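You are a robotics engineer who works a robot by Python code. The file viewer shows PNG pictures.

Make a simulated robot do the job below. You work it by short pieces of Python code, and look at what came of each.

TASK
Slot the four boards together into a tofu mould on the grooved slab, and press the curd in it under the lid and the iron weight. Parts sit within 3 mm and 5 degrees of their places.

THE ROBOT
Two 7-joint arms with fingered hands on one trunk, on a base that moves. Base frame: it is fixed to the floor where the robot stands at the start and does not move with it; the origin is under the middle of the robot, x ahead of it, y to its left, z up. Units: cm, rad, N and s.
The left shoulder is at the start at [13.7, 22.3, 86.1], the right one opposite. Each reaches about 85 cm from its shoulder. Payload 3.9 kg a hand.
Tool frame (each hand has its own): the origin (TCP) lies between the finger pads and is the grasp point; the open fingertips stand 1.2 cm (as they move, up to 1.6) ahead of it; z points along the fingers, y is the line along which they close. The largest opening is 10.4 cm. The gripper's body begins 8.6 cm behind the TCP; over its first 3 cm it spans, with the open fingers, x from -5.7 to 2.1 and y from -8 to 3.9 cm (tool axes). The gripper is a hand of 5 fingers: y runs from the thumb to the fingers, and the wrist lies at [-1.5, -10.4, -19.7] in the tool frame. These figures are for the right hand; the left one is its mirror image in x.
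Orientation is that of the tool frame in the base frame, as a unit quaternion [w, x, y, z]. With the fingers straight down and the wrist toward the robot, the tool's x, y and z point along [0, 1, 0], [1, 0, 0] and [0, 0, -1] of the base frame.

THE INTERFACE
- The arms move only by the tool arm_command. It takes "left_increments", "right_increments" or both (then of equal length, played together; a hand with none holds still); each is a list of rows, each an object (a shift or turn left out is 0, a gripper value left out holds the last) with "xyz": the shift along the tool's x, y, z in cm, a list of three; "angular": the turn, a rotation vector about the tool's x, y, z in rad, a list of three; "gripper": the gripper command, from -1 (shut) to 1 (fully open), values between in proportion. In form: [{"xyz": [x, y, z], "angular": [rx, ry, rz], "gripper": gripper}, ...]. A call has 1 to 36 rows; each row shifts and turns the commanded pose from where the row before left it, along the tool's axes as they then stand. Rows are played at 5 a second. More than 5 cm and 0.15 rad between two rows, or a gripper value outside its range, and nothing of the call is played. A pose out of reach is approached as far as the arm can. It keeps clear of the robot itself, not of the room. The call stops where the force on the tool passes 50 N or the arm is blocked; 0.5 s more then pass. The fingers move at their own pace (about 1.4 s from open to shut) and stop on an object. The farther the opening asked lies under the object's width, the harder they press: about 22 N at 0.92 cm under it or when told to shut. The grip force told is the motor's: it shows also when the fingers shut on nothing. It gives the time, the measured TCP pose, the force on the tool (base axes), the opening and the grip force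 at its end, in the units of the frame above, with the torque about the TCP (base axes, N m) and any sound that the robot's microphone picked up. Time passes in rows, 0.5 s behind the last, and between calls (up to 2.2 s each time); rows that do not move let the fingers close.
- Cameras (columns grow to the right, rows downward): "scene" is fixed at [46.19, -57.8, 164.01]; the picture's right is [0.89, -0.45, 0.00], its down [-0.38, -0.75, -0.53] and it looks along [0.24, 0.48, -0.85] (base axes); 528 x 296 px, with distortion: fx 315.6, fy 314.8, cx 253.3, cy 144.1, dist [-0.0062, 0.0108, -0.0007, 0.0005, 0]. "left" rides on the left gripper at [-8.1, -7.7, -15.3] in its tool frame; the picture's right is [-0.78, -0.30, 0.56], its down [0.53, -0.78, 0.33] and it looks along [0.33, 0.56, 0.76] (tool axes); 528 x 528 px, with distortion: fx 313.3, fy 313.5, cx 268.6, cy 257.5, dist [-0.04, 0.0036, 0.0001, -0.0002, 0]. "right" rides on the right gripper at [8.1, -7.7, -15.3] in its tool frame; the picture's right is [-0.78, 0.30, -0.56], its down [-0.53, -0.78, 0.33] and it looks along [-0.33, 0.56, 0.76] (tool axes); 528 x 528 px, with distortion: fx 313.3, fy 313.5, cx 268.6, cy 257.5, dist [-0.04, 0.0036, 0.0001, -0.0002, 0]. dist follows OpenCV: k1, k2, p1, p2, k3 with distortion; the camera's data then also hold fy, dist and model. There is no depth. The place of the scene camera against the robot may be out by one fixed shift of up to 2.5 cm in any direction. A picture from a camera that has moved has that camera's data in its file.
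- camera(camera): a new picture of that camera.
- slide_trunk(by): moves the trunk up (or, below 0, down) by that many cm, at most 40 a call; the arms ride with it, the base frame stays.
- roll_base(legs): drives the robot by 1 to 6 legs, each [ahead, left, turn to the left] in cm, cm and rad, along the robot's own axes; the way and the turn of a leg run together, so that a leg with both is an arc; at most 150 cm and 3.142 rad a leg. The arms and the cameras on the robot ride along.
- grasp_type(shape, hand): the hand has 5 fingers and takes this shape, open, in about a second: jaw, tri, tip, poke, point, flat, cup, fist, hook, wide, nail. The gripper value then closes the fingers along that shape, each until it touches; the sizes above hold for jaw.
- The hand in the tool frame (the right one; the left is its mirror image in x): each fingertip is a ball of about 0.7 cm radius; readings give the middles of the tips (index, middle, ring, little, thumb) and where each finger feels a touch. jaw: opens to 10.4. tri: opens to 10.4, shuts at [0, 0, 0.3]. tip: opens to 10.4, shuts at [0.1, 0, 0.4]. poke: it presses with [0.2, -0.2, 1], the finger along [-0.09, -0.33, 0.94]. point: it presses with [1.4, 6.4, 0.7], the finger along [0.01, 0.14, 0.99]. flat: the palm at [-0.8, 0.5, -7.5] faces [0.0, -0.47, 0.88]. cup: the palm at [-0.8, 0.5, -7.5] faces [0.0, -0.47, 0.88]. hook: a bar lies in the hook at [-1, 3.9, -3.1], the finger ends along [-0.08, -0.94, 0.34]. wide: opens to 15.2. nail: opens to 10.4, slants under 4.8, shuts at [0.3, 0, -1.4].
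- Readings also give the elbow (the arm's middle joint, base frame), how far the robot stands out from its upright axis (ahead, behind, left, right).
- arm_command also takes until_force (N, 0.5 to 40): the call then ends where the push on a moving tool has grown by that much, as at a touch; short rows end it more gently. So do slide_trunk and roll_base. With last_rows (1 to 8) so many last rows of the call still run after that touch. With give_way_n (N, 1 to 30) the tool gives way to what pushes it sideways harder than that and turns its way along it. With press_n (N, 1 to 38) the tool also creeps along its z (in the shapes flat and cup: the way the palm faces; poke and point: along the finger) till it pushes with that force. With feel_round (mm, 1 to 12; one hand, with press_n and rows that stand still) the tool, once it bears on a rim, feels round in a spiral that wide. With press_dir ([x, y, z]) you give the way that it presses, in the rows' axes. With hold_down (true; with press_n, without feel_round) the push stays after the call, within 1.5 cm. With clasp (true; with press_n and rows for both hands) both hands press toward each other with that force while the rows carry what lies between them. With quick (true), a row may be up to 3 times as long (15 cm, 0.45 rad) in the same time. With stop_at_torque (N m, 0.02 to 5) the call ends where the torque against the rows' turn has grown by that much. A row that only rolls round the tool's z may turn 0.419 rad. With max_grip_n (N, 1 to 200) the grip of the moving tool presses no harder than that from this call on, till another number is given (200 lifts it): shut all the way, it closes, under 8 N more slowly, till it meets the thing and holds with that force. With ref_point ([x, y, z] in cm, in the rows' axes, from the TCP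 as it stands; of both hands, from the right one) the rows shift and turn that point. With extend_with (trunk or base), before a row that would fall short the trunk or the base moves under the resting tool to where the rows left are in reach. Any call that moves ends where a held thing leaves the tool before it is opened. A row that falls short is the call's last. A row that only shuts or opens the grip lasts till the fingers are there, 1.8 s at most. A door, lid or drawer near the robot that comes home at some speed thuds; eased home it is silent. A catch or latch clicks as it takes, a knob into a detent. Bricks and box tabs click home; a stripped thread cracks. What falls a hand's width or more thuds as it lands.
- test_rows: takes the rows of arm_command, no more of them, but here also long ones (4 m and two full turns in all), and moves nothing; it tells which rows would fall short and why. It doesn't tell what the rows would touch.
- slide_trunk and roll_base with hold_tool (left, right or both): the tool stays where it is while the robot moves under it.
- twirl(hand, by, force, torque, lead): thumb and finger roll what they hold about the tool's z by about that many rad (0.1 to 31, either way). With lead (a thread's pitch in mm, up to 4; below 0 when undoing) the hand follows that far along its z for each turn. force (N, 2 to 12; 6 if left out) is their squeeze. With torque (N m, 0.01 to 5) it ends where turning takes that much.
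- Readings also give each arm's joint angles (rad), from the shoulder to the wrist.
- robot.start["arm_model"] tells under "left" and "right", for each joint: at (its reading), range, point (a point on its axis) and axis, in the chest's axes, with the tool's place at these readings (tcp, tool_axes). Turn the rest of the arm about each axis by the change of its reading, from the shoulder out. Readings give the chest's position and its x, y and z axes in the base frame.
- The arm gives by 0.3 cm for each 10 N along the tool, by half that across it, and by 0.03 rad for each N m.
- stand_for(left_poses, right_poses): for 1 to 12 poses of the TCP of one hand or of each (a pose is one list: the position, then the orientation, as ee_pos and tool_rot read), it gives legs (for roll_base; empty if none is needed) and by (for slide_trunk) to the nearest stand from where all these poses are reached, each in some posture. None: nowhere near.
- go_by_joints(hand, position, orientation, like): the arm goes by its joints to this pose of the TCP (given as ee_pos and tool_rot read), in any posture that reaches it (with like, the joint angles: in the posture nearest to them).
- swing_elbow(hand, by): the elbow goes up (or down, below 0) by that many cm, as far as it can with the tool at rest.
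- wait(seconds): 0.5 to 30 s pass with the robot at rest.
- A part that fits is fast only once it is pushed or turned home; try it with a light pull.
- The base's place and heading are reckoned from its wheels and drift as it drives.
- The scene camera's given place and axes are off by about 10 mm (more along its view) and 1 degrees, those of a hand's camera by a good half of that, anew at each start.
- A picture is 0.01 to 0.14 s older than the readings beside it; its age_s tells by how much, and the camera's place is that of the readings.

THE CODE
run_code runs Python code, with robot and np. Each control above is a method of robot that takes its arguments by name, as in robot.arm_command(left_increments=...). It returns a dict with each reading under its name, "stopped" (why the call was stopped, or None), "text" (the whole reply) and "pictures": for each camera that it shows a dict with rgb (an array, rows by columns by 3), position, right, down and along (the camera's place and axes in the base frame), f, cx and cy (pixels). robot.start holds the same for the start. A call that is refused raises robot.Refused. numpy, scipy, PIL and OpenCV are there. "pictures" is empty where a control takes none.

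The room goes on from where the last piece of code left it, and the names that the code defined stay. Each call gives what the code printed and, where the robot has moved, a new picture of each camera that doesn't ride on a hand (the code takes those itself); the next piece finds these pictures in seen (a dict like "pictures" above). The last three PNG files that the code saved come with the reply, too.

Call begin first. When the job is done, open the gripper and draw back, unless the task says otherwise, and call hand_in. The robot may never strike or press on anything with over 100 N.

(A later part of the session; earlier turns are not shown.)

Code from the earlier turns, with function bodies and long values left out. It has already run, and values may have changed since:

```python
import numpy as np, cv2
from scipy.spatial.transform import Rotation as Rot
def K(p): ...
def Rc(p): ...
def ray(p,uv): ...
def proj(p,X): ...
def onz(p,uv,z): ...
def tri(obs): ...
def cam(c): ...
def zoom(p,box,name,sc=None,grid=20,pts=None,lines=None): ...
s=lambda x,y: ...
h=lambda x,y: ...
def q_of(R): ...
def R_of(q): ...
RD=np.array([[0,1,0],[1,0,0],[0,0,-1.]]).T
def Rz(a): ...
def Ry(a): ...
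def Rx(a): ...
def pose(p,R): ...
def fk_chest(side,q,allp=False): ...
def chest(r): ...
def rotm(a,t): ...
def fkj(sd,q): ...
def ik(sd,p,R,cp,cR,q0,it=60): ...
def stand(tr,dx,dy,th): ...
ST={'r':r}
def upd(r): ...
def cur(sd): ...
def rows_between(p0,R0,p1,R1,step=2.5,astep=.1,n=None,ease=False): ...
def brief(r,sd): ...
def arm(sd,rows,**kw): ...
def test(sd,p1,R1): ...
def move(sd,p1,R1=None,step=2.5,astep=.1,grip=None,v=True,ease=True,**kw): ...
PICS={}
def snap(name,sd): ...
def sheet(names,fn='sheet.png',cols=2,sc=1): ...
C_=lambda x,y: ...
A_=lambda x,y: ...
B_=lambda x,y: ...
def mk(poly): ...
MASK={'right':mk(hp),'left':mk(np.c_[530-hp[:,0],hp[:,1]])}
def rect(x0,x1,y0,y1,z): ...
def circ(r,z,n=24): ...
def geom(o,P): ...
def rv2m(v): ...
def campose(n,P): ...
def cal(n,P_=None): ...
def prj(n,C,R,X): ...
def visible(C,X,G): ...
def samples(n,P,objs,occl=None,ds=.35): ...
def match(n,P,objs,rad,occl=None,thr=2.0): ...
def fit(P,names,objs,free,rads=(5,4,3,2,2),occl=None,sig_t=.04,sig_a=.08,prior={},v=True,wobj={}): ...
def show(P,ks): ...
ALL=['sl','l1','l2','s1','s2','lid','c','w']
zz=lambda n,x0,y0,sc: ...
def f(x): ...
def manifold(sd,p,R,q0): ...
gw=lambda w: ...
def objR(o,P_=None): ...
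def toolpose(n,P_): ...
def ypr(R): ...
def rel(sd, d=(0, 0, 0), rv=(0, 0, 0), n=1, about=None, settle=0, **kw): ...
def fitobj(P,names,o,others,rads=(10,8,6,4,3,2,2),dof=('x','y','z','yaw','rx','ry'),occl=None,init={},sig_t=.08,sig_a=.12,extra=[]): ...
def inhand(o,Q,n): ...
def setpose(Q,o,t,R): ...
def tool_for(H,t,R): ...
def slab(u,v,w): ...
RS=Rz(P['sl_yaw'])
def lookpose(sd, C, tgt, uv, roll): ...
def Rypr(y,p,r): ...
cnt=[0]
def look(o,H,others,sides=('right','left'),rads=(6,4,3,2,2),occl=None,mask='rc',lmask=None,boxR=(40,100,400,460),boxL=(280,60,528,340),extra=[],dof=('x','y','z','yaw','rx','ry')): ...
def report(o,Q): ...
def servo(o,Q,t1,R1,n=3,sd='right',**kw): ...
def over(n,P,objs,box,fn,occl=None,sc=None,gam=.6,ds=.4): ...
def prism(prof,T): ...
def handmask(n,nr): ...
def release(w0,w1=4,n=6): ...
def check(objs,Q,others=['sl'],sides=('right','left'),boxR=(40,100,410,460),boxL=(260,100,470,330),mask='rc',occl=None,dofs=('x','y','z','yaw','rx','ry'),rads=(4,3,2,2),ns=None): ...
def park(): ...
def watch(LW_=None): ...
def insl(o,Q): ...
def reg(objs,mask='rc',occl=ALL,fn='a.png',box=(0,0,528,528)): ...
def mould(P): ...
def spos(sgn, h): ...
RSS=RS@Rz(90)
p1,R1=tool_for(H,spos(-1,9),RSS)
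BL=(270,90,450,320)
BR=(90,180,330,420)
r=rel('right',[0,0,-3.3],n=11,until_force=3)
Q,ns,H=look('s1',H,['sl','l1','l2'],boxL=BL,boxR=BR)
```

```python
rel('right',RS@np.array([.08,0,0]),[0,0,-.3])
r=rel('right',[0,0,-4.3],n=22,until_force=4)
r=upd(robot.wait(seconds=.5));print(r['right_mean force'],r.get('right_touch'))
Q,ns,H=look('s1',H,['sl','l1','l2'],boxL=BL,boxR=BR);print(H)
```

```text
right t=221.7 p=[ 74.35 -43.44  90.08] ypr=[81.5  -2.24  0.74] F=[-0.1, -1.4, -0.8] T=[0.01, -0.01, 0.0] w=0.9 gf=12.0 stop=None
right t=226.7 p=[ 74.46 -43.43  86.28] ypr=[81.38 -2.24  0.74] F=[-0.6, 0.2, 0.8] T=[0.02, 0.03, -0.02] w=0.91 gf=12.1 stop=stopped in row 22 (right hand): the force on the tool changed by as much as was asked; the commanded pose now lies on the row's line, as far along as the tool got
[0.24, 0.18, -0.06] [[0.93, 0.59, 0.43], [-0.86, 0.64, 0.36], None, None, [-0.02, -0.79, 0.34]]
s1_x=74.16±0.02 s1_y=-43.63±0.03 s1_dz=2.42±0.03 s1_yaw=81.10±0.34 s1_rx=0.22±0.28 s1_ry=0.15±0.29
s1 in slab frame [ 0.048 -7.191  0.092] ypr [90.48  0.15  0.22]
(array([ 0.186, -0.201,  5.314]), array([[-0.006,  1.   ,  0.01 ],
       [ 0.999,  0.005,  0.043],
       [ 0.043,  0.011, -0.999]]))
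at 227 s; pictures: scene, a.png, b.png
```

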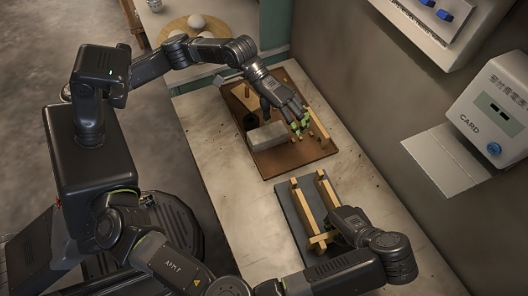

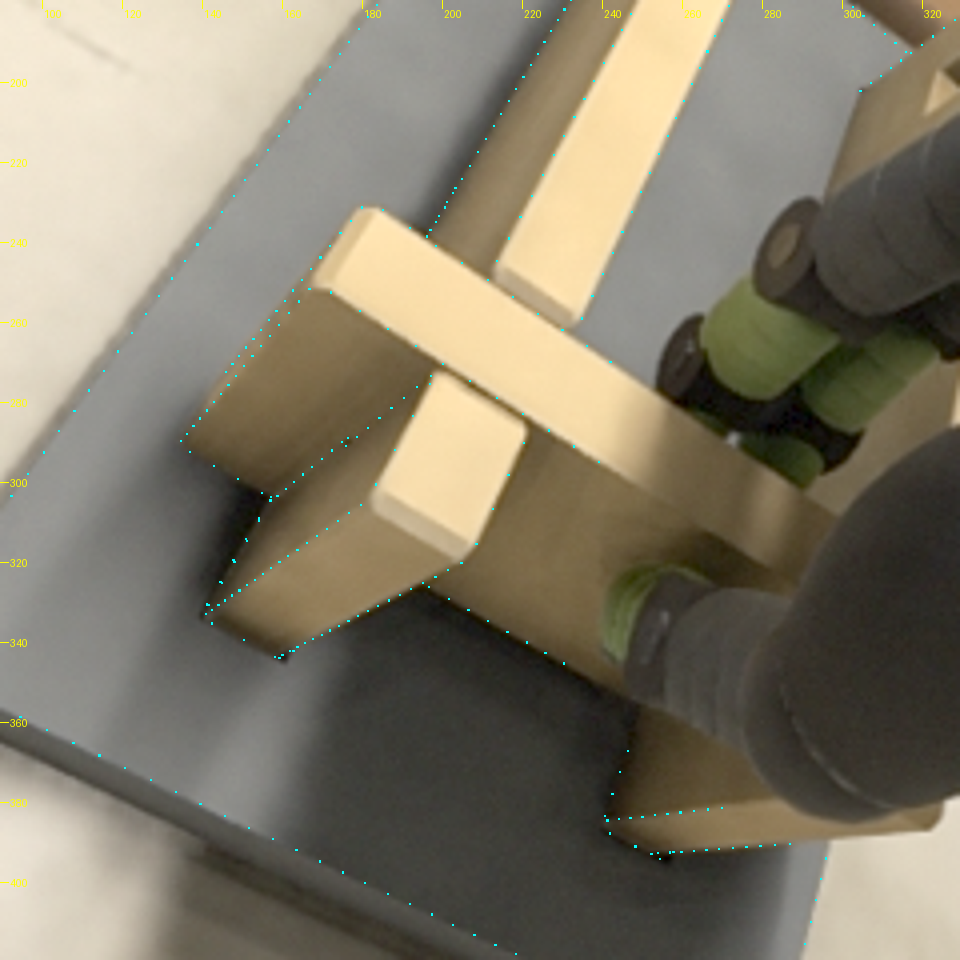

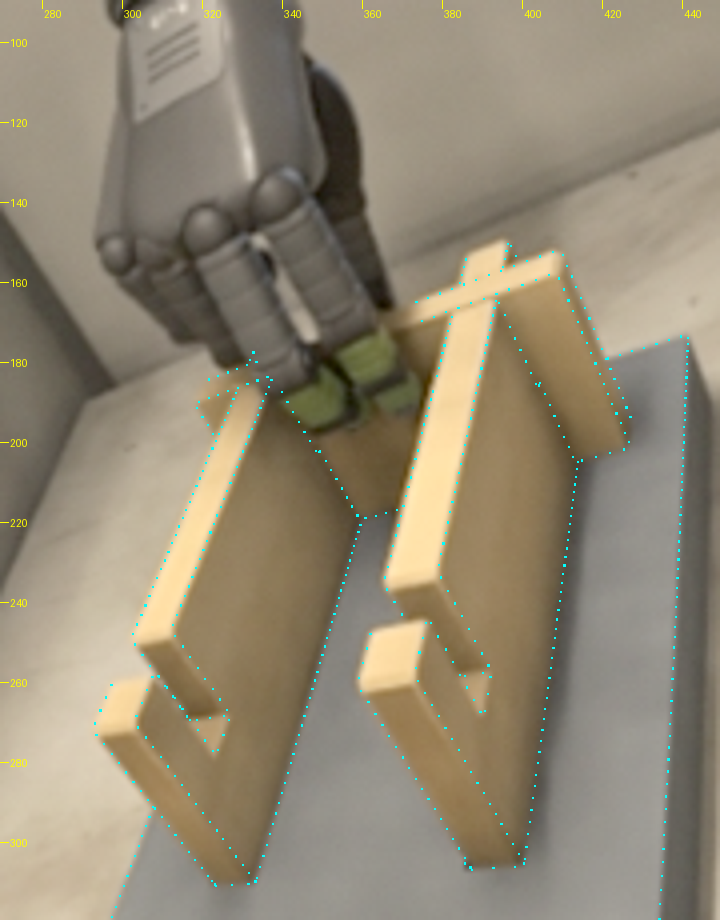

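```python
release(1.3,3.0,5)
rel('right',[0,0,5],n=5)
P,ns=check(['s1'],Q,others=['sl','l1','l2'])
park()
Rg=Rz(P['s2_yaw'])@RD
pg=np.array([P['s2_x'],P['s2_y'],83.8])+Rg[:,0]*(-.1)+Rg[:,1]*.05
move('right',[76,-30,94],Rz(45)@RD,v=False)
move('right',[86,-16,92],Rg,v=False)
move('right',pg+[0,0,4],Rg)
tp,tR=reg(['s2','c'])
r=rel('right',pg-tp,Rot.from_matrix(Rg@tR.T).as_rotvec(degrees=True),n=8,until_force=3);print(r['right_fingertips'],r.get('right_touch'),r['right_joint angles'])
tp,tR=reg(['s2','c']);print(pg)
```

```text
right t=229.5 p=[ 74.36 -43.5   86.22] ypr=[81.5  -2.24  0.74] F=[0.6, 0.2, -0.5] T=[-0.03, 0.01, -0.01] w=2.93 gf=0.0 stop=None None
right t=230.9 p=[ 74.35 -43.59  91.41] ypr=[81.5  -2.24  0.74] F=[-0.3, 0.1, -0.6] T=[-0.02, 0.01, 0.02] w=2.93 gf=0.1 stop=None
s1 in slab frame [ 0.072 -7.206  0.076] ypr [90.33  0.08  0.15]
left t=235.8 p=[ 57.8   27.92 105.16] ypr=[-34.97  -0.1   -0.31] F=[0.3, 0.4, 0.0] T=[0.0, -0.01, 0.02] w=10.37 gf=0.1 stop=None err [ 0.2   0.08 -0.16]
right t=243.4 p=[ 90.79 -12.42  87.89] ypr=[-5.43 -0.32  0.02] F=[0.2, 0.3, -0.6] T=[-0.04, -0.01, 0.01] w=2.93 gf=0.0 stop=None err [ 0.02 -0.14 -0.09]
tool [ 90.763 -12.315  87.907] [-5.46 -0.3  -0.05]
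right t=245.6 p=[ 90.85 -12.68  83.88] ypr=[-4.78 -0.41 -0.06] F=[0.6, 0.1, -0.1] T=[0.0, -0.01, 0.03] w=2.93 gf=0.0 stop=None
[[0.93, 2.2, 0.41], [-0.87, 2.19, 0.43], [-2.46, -0.67, -5.6], [-3.76, -0.85, -6.18], [-0.07, -2.28, 0.35]] None [2.402, 0.428, -2.077, 1.314, 1.527, -1.021, 1.012]
tool [ 90.883 -12.623  83.822] [-4.95 -0.25  0.02]
[ 90.814 -12.562  83.8  ]
at 246 s; pictures: scene, b.png, a.png
```

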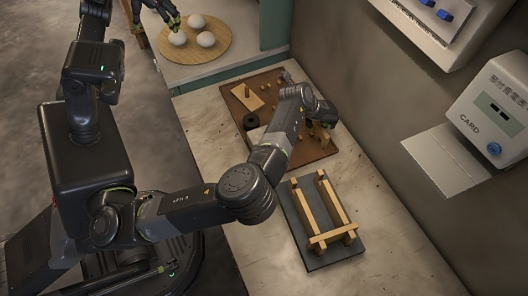

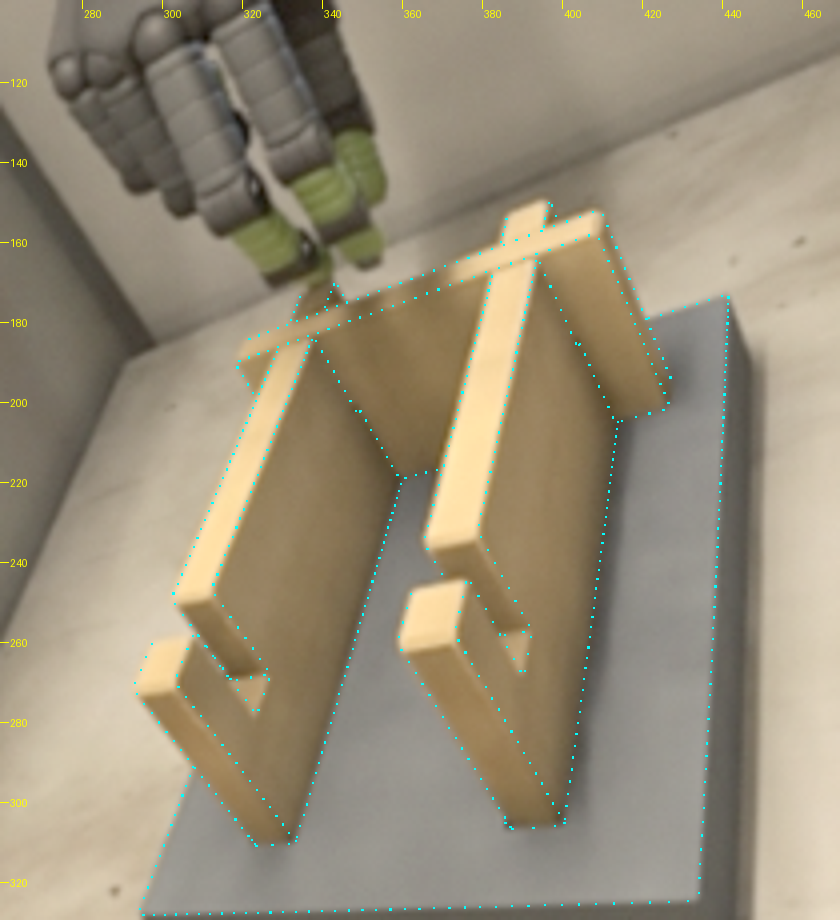

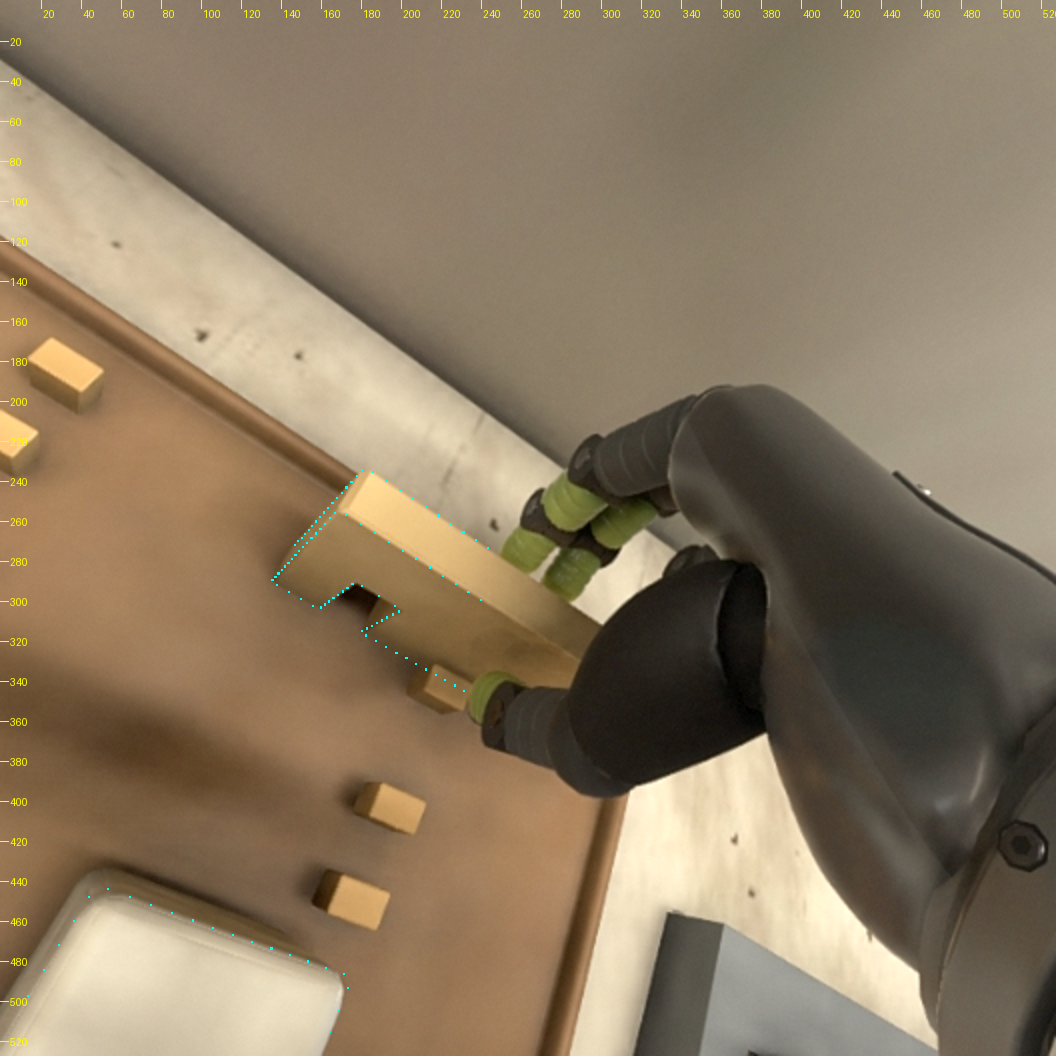

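```python
r=arm('right',[{'gripper':-1}],max_grip_n=12);r=arm('right',[{},{}]);print(brief(r,'right'),r.get('right_touch'))
r=rel('right',[0,0,2.4],n=6,settle=2);print(r.get('right_touch'),r.get('right_mean force'))
_,_,R_,t_=geom('s2',P);H=(tR.T@(t_-tp),tR.T@R_)
Q,ns,H=look('s2',H,['c'],sides=('right',),rads=(10,8,6,4,3,2,2),occl=ALL);print(H)
assert r['right_grip_width']>.7 and abs(Q['s2_ry'])<8
tp,tR=cur('right')
move('right',[88,-13,95.2],tR,step=1.5,v=False)
p1,R1=tool_for(H,spos(1,8.7),RSS);print(p1,ypr(R1))
print(test('right',p1,R1))
r=move('right',p1,R1,step=2,astep=.08);print(r['right_joint angles'],r['right_elbow'],r.get('right_touch'))
LW=(np.array([76,-8,96.]),Rypr(-70,-22,-5))
watch()
BL=(260,60,490,330)
Q,ns,H=look('s2',H,['sl','l1','l2','s1'],boxL=BL,boxR=BR,rads=(8,6,4,3,2,2));print(H)
```

```text
right t=248.2 p=[ 90.87 -12.73  83.87] ypr=[-4.78 -0.41 -0.06] F=[0.0, 0.9, 1.5] T=[0.03, -0.03, 0.0] w=0.67 gf=11.8 stop=None [[0.93, 0.4, 0.34], [-0.89, 0.5, 0.39], None, None, [-0.03, -1.02, 0.3]]
right t=250.1 p=[ 91.02 -12.78  86.17] ypr=[-4.78 -0.41 -0.06] F=[0.0, 0.5, -0.7] T=[-0.02, -0.03, 0.02] w=0.53 gf=12.1 stop=None
[[0.98, 0.28, 0.56], [-0.79, 0.39, 0.39], None, None, [-0.05, -1.01, 0.31]] [0.13, 0.01, -0.83]
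s2_x=90.65±0.06 s2_y=-12.82±0.04 s2_dz=2.11±0.19 s2_yaw=-0.04±0.39 s2_rx=-0.92±0.43 s2_ry=1.03±0.36
s2 in slab frame [11.293 25.894 -0.225] ypr [ 9.34  1.03 -0.92]
(array([ 0.089, -0.245,  5.436]), array([[ 0.085,  0.996,  0.014],
       [ 0.996, -0.086,  0.02 ],
       [ 0.021,  0.013, -1.   ]]))
Traceback (most recent call last):
  File "code51", line 6, in <module>
    assert r['right_grip_width']>.7 and abs(Q['s2_ry'])<8
           ^^^^^^^^^^^^^^^^^^^^^^^^^^^^^^^^^^^^^^^^^^^^^^
AssertionError
at 250 s; pictures: scene, a.png
```

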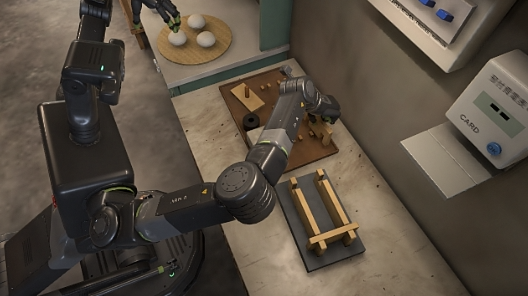

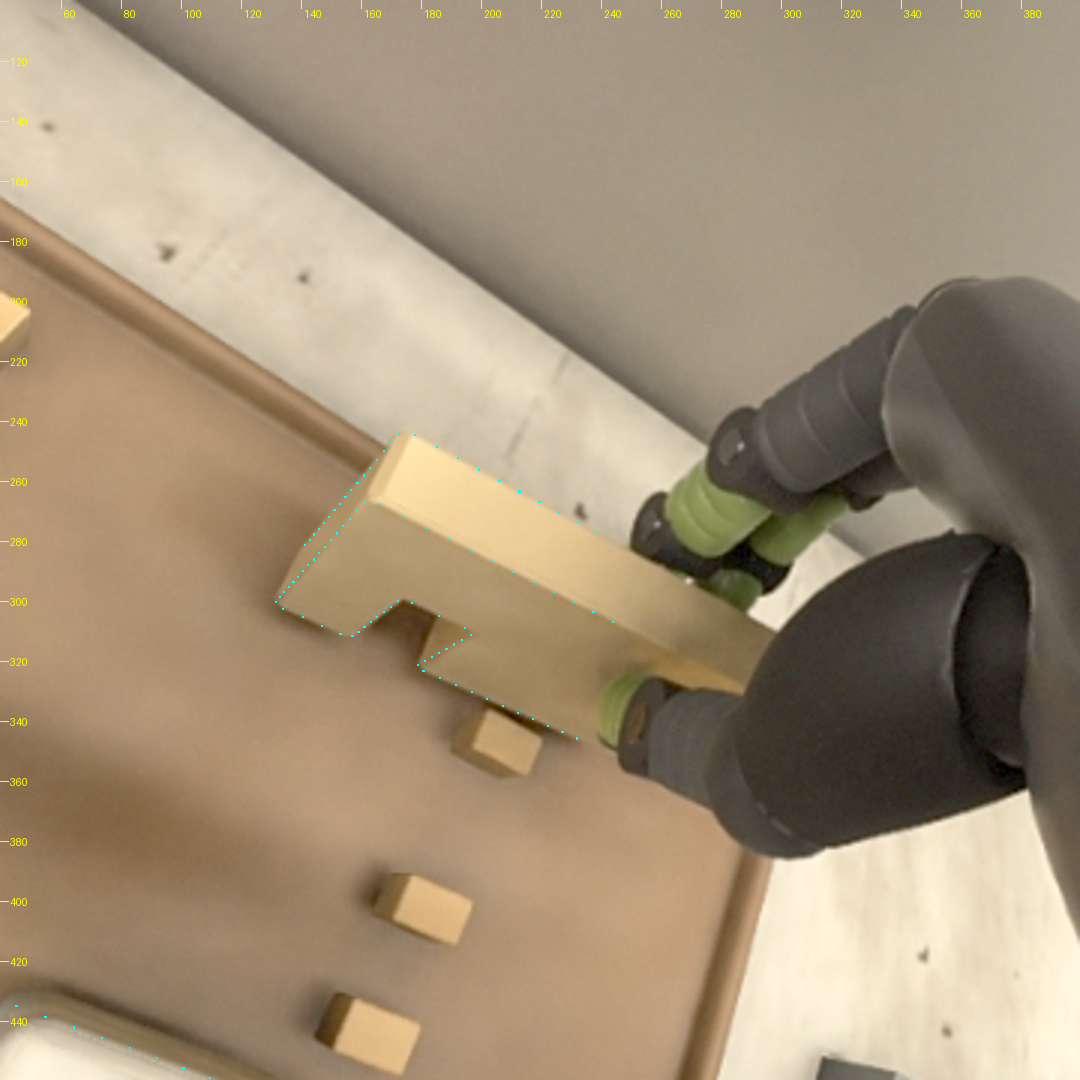

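```python
tp,tR=cur('right')
move('right',[88,-13,95.2],tR,step=1.5,v=False)
p1,R1=tool_for(H,spos(1,8.7),RSS);print(p1,ypr(R1))
print(test('right',p1,R1))
r=move('right',p1,R1,step=2,astep=.08);print(r['right_joint angles'],r['right_elbow'],r.get('right_touch'))
LW=(np.array([76,-8,96.]),Rypr(-70,-22,-5))
watch()
BL=(260,60,490,330)
Q,ns,H=look('s2',H,['sl','l1','l2','s1'],boxL=BL,boxR=BR,rads=(8,6,4,3,2,2));print(H)
```

```text
[ 76.642 -29.272  95.049] [75.7  -1.13  0.82]
every row is in reach
right fingertips at the last pose, as now bent (base frame): [[76.1, -28.3, 94.6], [77.9, -28.6, 94.7], [79.1, -30.4, 101.6], [80.2, -30.8, 102.1], [76.3, -30.8, 94.7]]
right t=257.8 p=[ 76.67 -29.22  94.9 ] ypr=[75.4  -1.31  0.63] F=[-0.6, 0.1, 0.0] T=[0.0, 0.01, 0.05] w=0.54 gf=12.3 stop=None err [-0.03 -0.05  0.15]
[2.33, 0.941, -1.578, 1.183, 2.253, -1.602, -0.92] [48.15, -45.54, 102.39] [[0.84, 0.3, 0.39], [-0.91, 0.4, 0.39], None, None, [-0.01, -1.07, 0.31]]
left t=262.6 p=[76.02 -7.95 95.72] ypr=[-69.78 -22.1   -4.94] F=[-0.1, 0.2, 0.5] T=[0.0, -0.02, 0.04] w=10.37 gf=0.0 stop=None err [-0.02 -0.05  0.28]
s2_x=76.30±0.02 s2_y=-29.45±0.02 s2_dz=11.17±0.03 s2_yaw=79.27±0.21 s2_rx=2.63±0.19 s2_ry=-0.45±0.21
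s2 in slab frame [-0.16   7.151  8.84 ] ypr [88.66 -0.45  2.63]
(array([ 0.316, -0.302,  5.307]), array([[ 0.07 ,  0.997, -0.033],
       [ 0.997, -0.069,  0.019],
       [ 0.016, -0.034, -0.999]]))
at 263 s; pictures: scene, a.png, b.png
```

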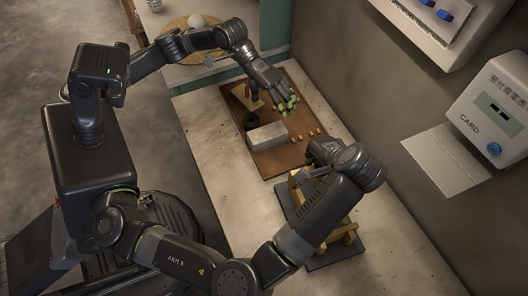

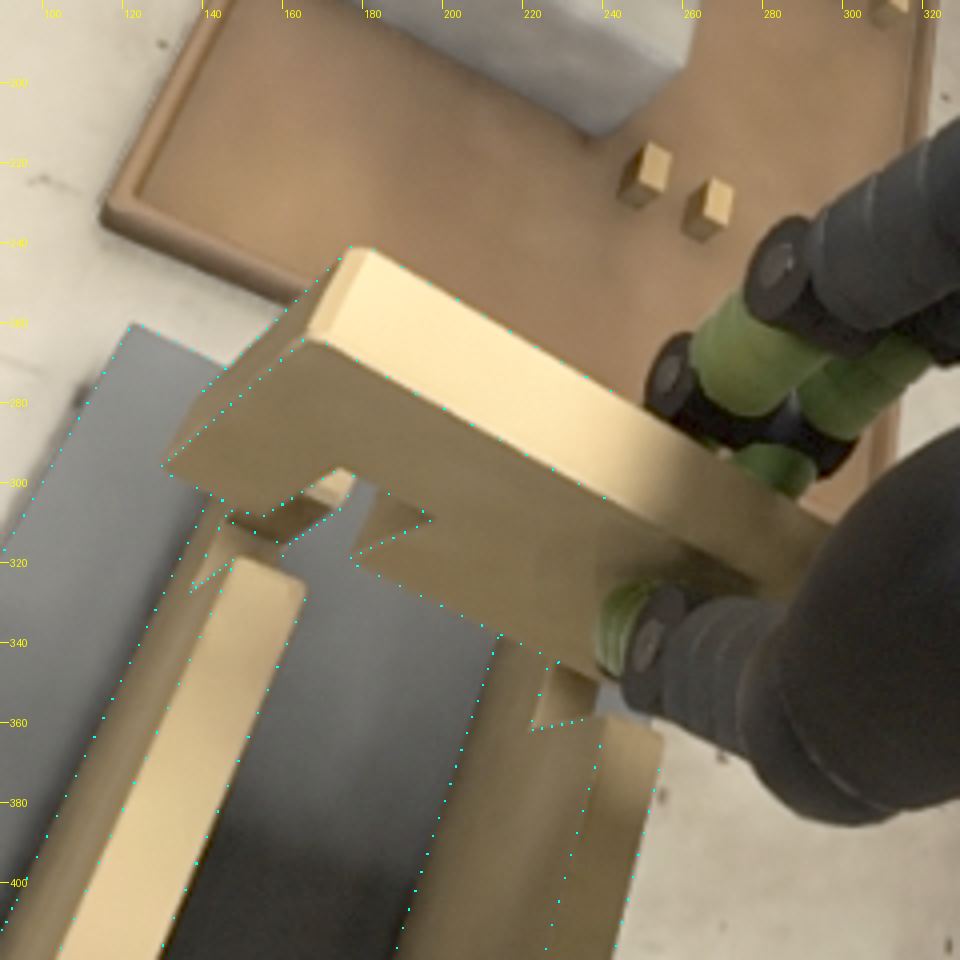

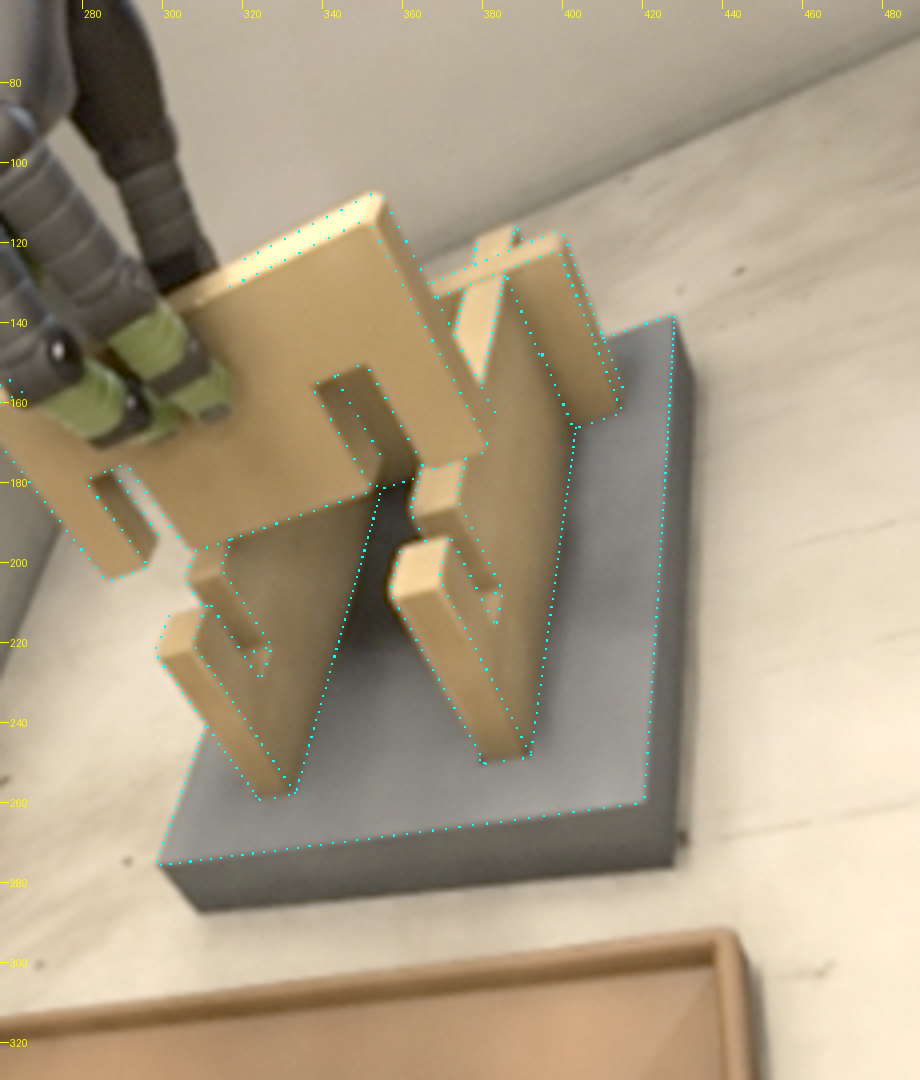

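```python
print('target',RS.T@(spos(1,0)-slab(0,0,0)))
servo('s2',Q,spos(1,7.4),RSS@Rz(.2),n=4)
Q,ns,H=look('s2',H,['sl','l1','l2','s1'],boxL=BL,boxR=BR);print(H)
servo('s2',Q,spos(1,7.3),RSS@Rz(.2),n=2)
Q,ns,H=look('s2',H,['sl','l1','l2','s1'],boxL=BL,boxR=BR);print(H)
```

```text
target [-0.026  7.258  0.   ]
right t=265.0 p=[ 76.67 -29.13  93.57] ypr=[76.92 -0.8  -1.98] F=[0.6, 0.3, -0.2] T=[-0.02, 0.01, -0.03] w=0.43 gf=12.1 stop=None
s2_x=76.63±0.02 s2_y=-29.32±0.03 s2_dz=9.72±0.03 s2_yaw=78.11±0.22 s2_rx=-1.11±0.20 s2_ry=-0.07±0.23
s2 in slab frame [0.144 7.331 7.387] ypr [87.5  -0.07 -1.11]
(array([ 0.202, -0.247,  5.339]), array([[ 0.022,  1.   , -0.013],
       [ 1.   , -0.022,  0.013],
       [ 0.012, -0.013, -1.   ]]))
right t=266.0 p=[ 76.5  -29.29  93.54] ypr=[79.57 -1.03 -1.17] F=[-0.1, -0.2, -0.5] T=[-0.01, 0.0, 0.0] w=0.36 gf=11.3 stop=None
s2_x=76.51±0.02 s2_y=-29.43±0.03 s2_dz=9.68±0.03 s2_yaw=82.45±0.23 s2_rx=-0.09±0.20 s2_ry=-0.86±0.22
s2 in slab frame [0.046 7.208 7.349] ypr [91.84 -0.86 -0.09]
(array([ 0.184, -0.24 ,  5.32 ]), array([[ 0.051,  0.999, -0.018],
       [ 0.999, -0.051,  0.004],
       [ 0.003, -0.019, -1.   ]]))
at 266 s; pictures: scene, a.png, b.png
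```

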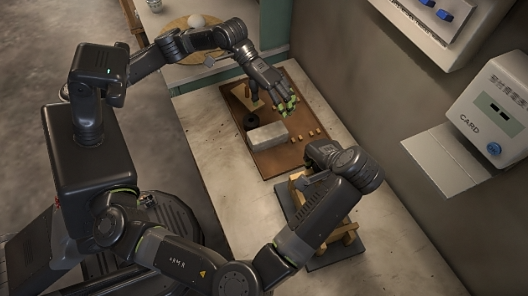

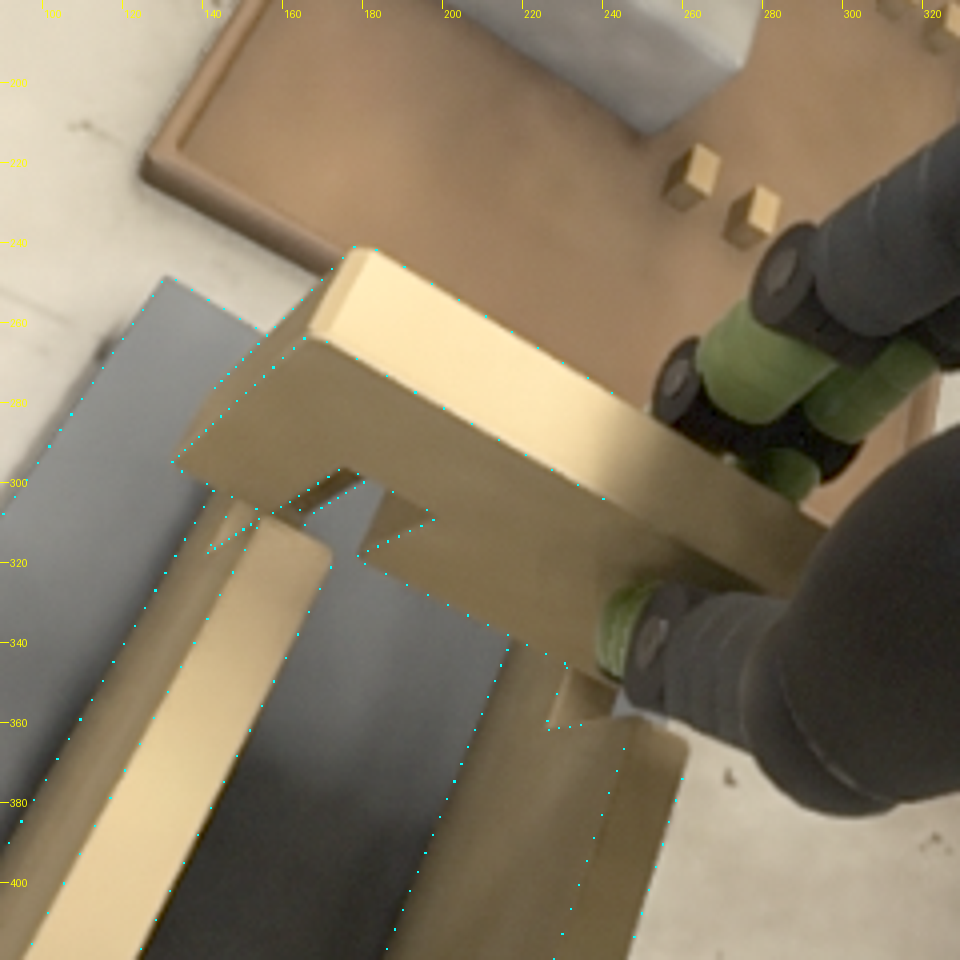

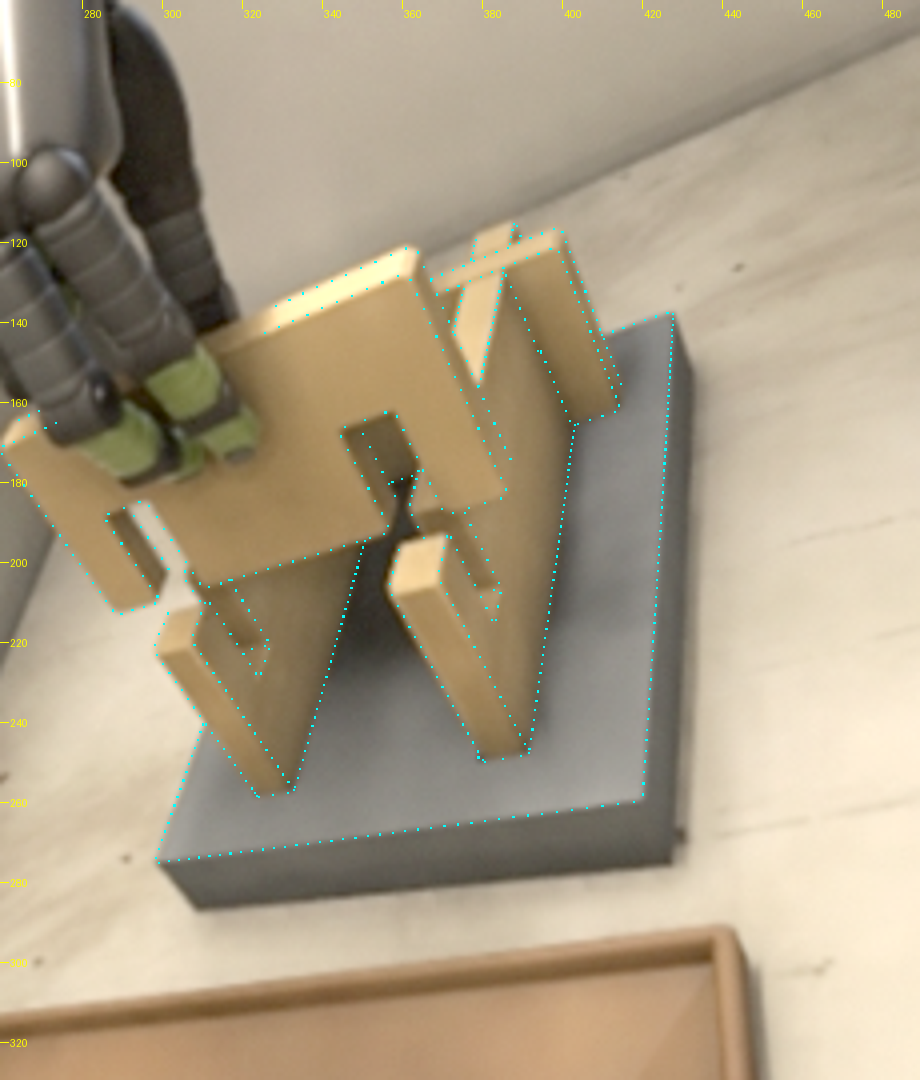

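```python
servo('s2',Q,spos(1,7.3),RSS@Rz(.6)@Ry(-.3),n=2)
r=upd(robot.wait(seconds=1.5));print(brief(r,'right'))
Q,ns,H=look('s2',H,['sl','l1','l2','s1'],boxL=BL,boxR=BR);print(H)
t,e=insl('s2',Q)
if abs(t[0]+.026)<.12 and abs(t[1]-7.258)<.12 and abs(e[0]-90)<2.5:
    r=rel('right',[0,0,-3.3],n=11,until_force=3)
    Q,ns,H=look('s2',H,['sl','l1','l2','s1'],boxL=BL,boxR=BR);print(H)
```

```text
right t=267.2 p=[ 76.53 -29.09  93.38] ypr=[78.64 -0.18 -0.67] F=[0.6, 1.0, -1.1] T=[-0.01, 0.0, 0.02] w=0.33 gf=12.6 stop=None
right t=268.7 p=[ 76.52 -29.09  93.4 ] ypr=[78.64 -0.19 -0.79] F=[-0.7, -0.9, -0.2] T=[0.0, 0.01, 0.02] w=0.33 gf=12.0 stop=None
s2_x=76.43±0.02 s2_y=-29.35±0.03 s2_dz=9.57±0.03 s2_yaw=82.09±0.22 s2_rx=0.51±0.19 s2_ry=-0.17±0.22
s2 in slab frame [-0.048  7.272  7.241] ypr [91.48 -0.17  0.51]
(array([ 0.19 , -0.22 ,  5.321]), array([[ 0.062,  0.998, -0.022],
       [ 0.998, -0.062,  0.   ],
       [-0.001, -0.022, -1.   ]]))
right t=271.5 p=[ 76.61 -29.14  90.34] ypr=[78.64 -0.19 -0.79] F=[0.6, 0.2, -0.8] T=[0.01, -0.01, -0.01] w=0.33 gf=11.8 stop=None
s2_x=76.43±0.02 s2_y=-29.36±0.03 s2_dz=6.29±0.03 s2_yaw=82.22±0.26 s2_rx=0.60±0.23 s2_ry=-0.13±0.24
s2 in slab frame [-0.039  7.262  3.96 ] ypr [91.61 -0.13  0.6 ]
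(array([ 0.208, -0.227,  5.335]), array([[ 0.064,  0.998, -0.026],
       [ 0.998, -0.064,  0.002],
       [ 0.   , -0.026, -1.   ]]))
at 271 s; pictures: scene, a.png, b.png
```

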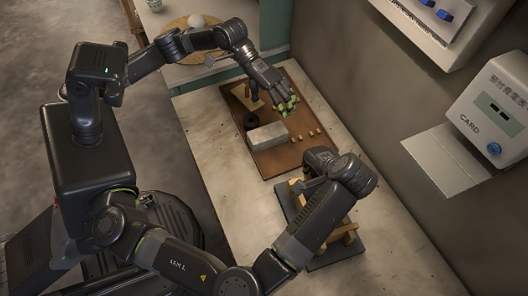

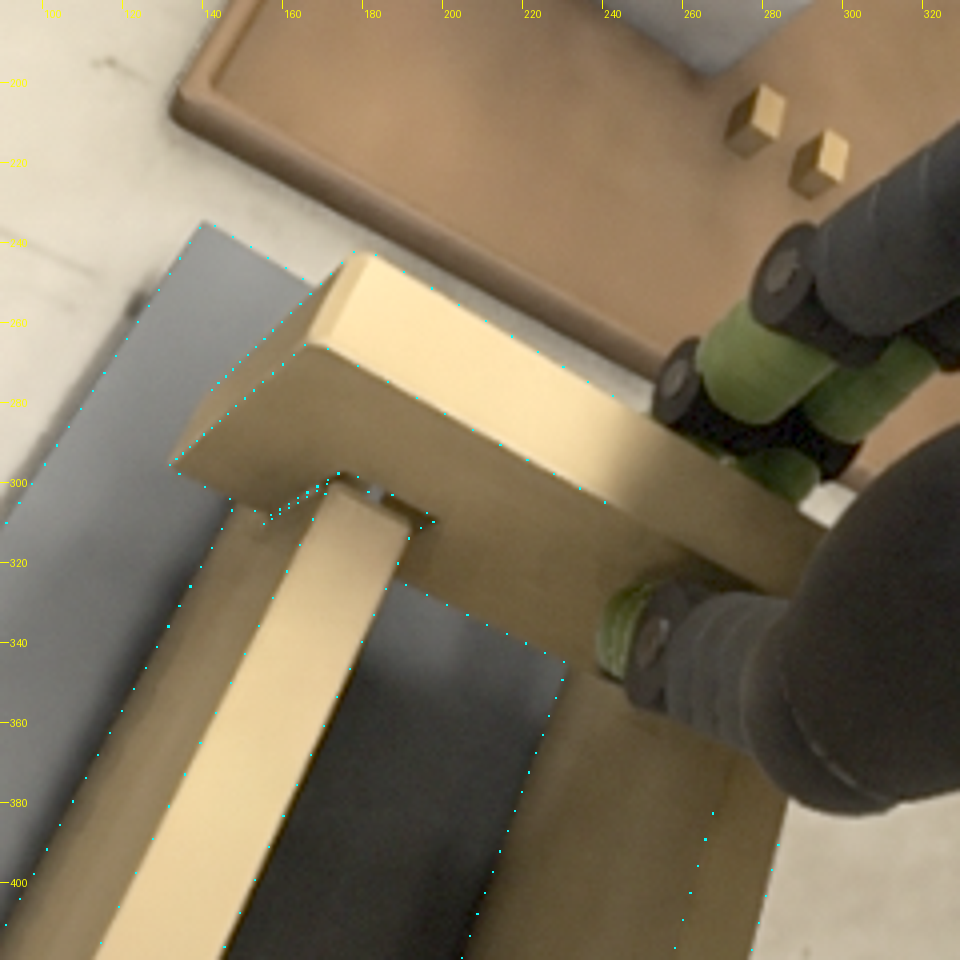

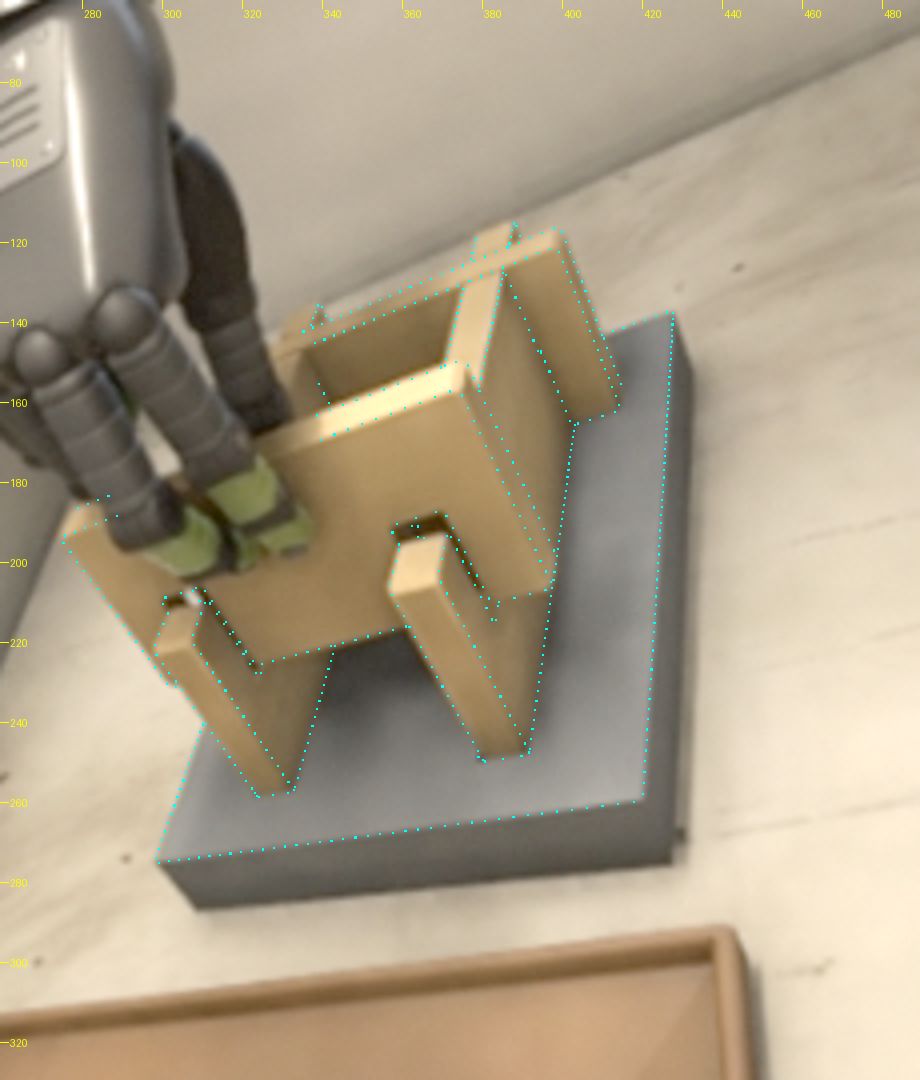

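```python
servo('s2',Q,spos(1,3.9),RSS@Rz(.3)@Rx(.2),n=2)
Q,ns,H=look('s2',H,['sl','l1','l2','s1'],boxL=BL,boxR=BR)
t,e=insl('s2',Q)
if abs(t[0]+.026)<.1 and abs(t[1]-7.258)<.1 and abs(e[0]-90)<1.3:
    r=rel('right',[0,0,-4.3],n=22,until_force=4)
    r=upd(robot.wait(seconds=.5));print(r['right_mean force'],r.get('right_touch'))
    Q,ns,H=look('s2',H,['sl','l1','l2','s1'],boxL=BL,boxR=BR);print(H)
```

```text
right t=272.3 p=[ 76.6  -28.99  90.05] ypr=[77.6  -0.02 -1.27] F=[0.6, -0.4, -1.0] T=[0.03, -0.02, 0.01] w=0.33 gf=12.1 stop=None
s2_x=76.50±0.02 s2_y=-29.32±0.03 s2_dz=6.20±0.03 s2_yaw=81.20±0.25 s2_rx=0.12±0.23 s2_ry=-0.11±0.24
s2 in slab frame [0.016 7.307 3.867] ypr [90.58 -0.11  0.12]
right t=277.2 p=[ 76.67 -29.22  86.3 ] ypr=[77.6  -0.14 -1.25] F=[-1.2, 0.1, 0.1] T=[-0.03, -0.01, 0.0] w=0.33 gf=12.1 stop=stopped in row 22 (right hand): the force on the tool changed by as much as was asked; the commanded pose now lies on the row's line, as far along as the tool got
[-0.16, -0.34, 0.47] [[0.86, 0.35, 0.39], [-1.0, 0.38, 0.48], None, None, [-0.05, -1.04, 0.38]]
s2_x=76.54±0.02 s2_y=-29.32±0.03 s2_dz=2.48±0.03 s2_yaw=81.43±0.29 s2_rx=-0.08±0.25 s2_ry=0.16±0.26
s2 in slab frame [0.055 7.321 0.149] ypr [90.81  0.16 -0.08]
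(array([ 0.193, -0.32 ,  5.195]), array([[ 0.067,  0.997, -0.025],
       [ 0.998, -0.067,  0.005],
       [ 0.004, -0.025, -1.   ]]))
at 278 s; pictures: scene, a.png, b.png
```

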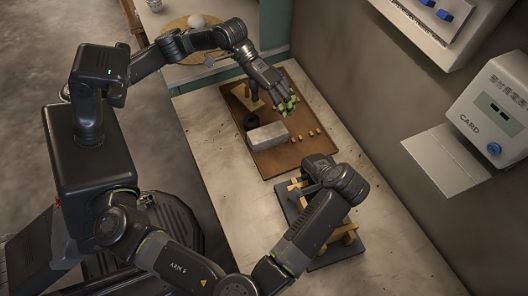

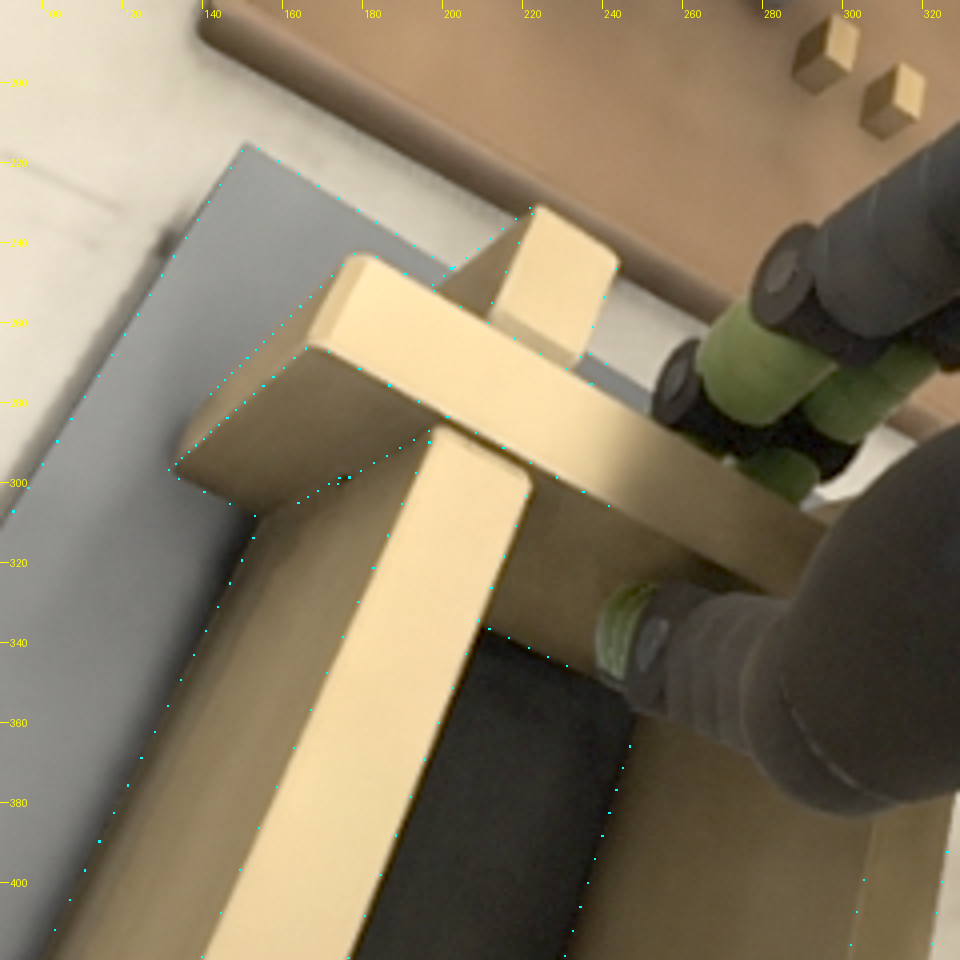

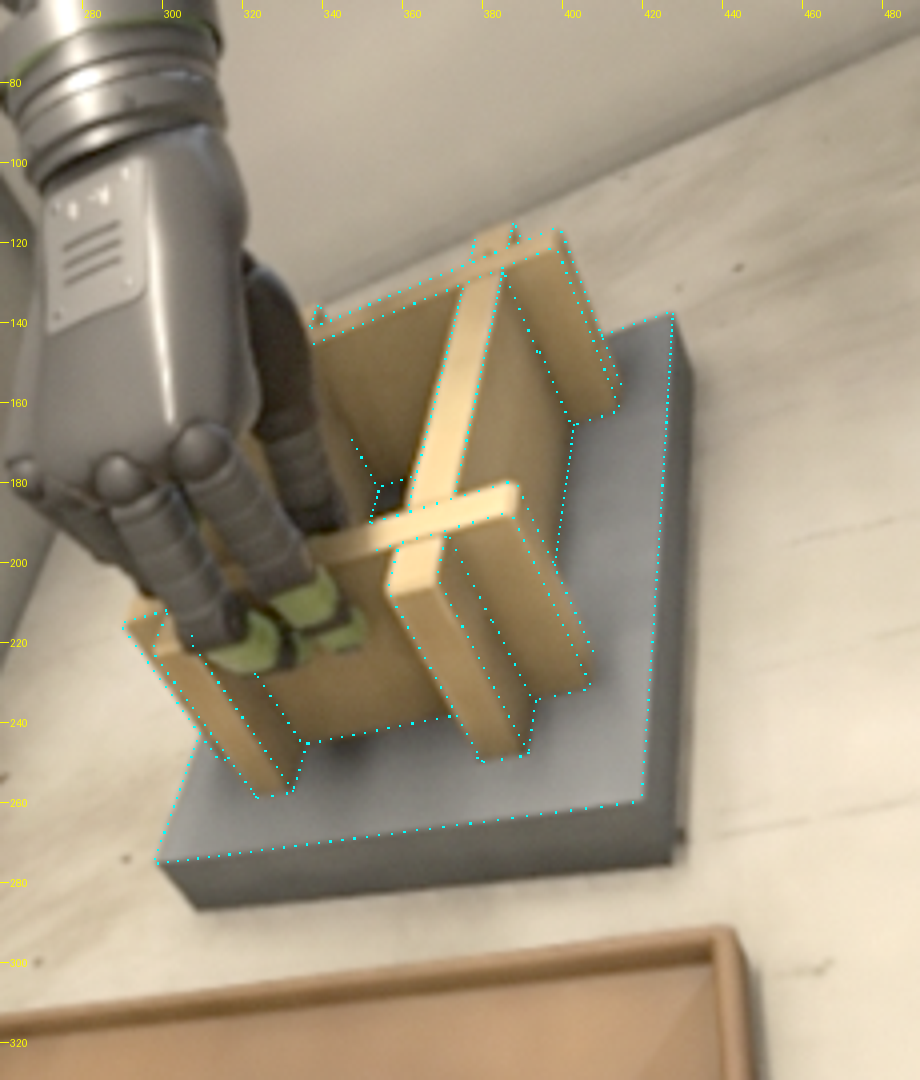

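```python
release(1.3,3.0,5)
rel('right',[0,0,5],n=5)
r=upd(robot.grasp_type(shape='jaw',hand='right'))
move('right',[73,-38,97],Rz(45)@RD,grip=1)
ns=[]
def shot(sd,mask=None):
    cnt[0]+=1;n=sd[0].upper()+'v%d'%cnt[0];p=snap(n,sd);p['skip']=True
    if mask: p['mask']=MASK[mask]
    return n
ns.append(shot('right'));ns.append(shot('left'));PICS[ns[1]]['mask']=np.maximum(MASK['left'],handmask(ns[1],ns[0]))
move('right',[72,-44,96],Rz(5)@RD)
ns.append(shot('right'))
P,ns=check(['l1','l2','s1','s2'],Q,ns=ns,boxR=(0,150,330,528))
over(ns[2],P,['l1','l2','s1','s2','sl'],(0,60,330,440),'c.png')
```

```text
right t=280.1 p=[ 76.59 -28.95  86.25] ypr=[77.6  -0.14 -1.25] F=[0.5, -0.5, 0.2] T=[0.03, -0.03, -0.01] w=3.17 gf=0.0 stop=None None
right t=281.5 p=[ 76.73 -29.01  91.35] ypr=[77.6  -0.14 -1.25] F=[0.2, 0.4, -0.1] T=[0.0, 0.0, -0.04] w=3.17 gf=0.1 stop=None
right t=284.7 p=[ 72.77 -38.03  96.74] ypr=[44.82 -0.36  0.03] F=[-0.4, -0.6, 0.3] T=[0.02, -0.01, -0.01] w=9.86 gf=0.0 stop=None err [0.23 0.03 0.26]
right t=287.1 p=[ 71.89 -44.    96.14] ypr=[ 4.94 -0.24 -0.09] F=[0.0, 0.6, -0.3] T=[0.01, -0.03, 0.02] w=9.86 gf=0.1 stop=None err [ 0.11  0.   -0.14]
l1 in slab frame [ 3.947  0.091 -0.734] ypr [0.   0.25 0.05]
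l2 in slab frame [-3.843  0.015 -0.717] ypr [0.02 0.08 0.01]
s1 in slab frame [ 0.1   -7.205  0.074] ypr [90.38  0.13 -0.06]
s2 in slab frame [0.075 7.35  0.103] ypr [90.54 -0.08  0.17]
at 287 s; pictures: scene, a.png, b.png, c.png
```

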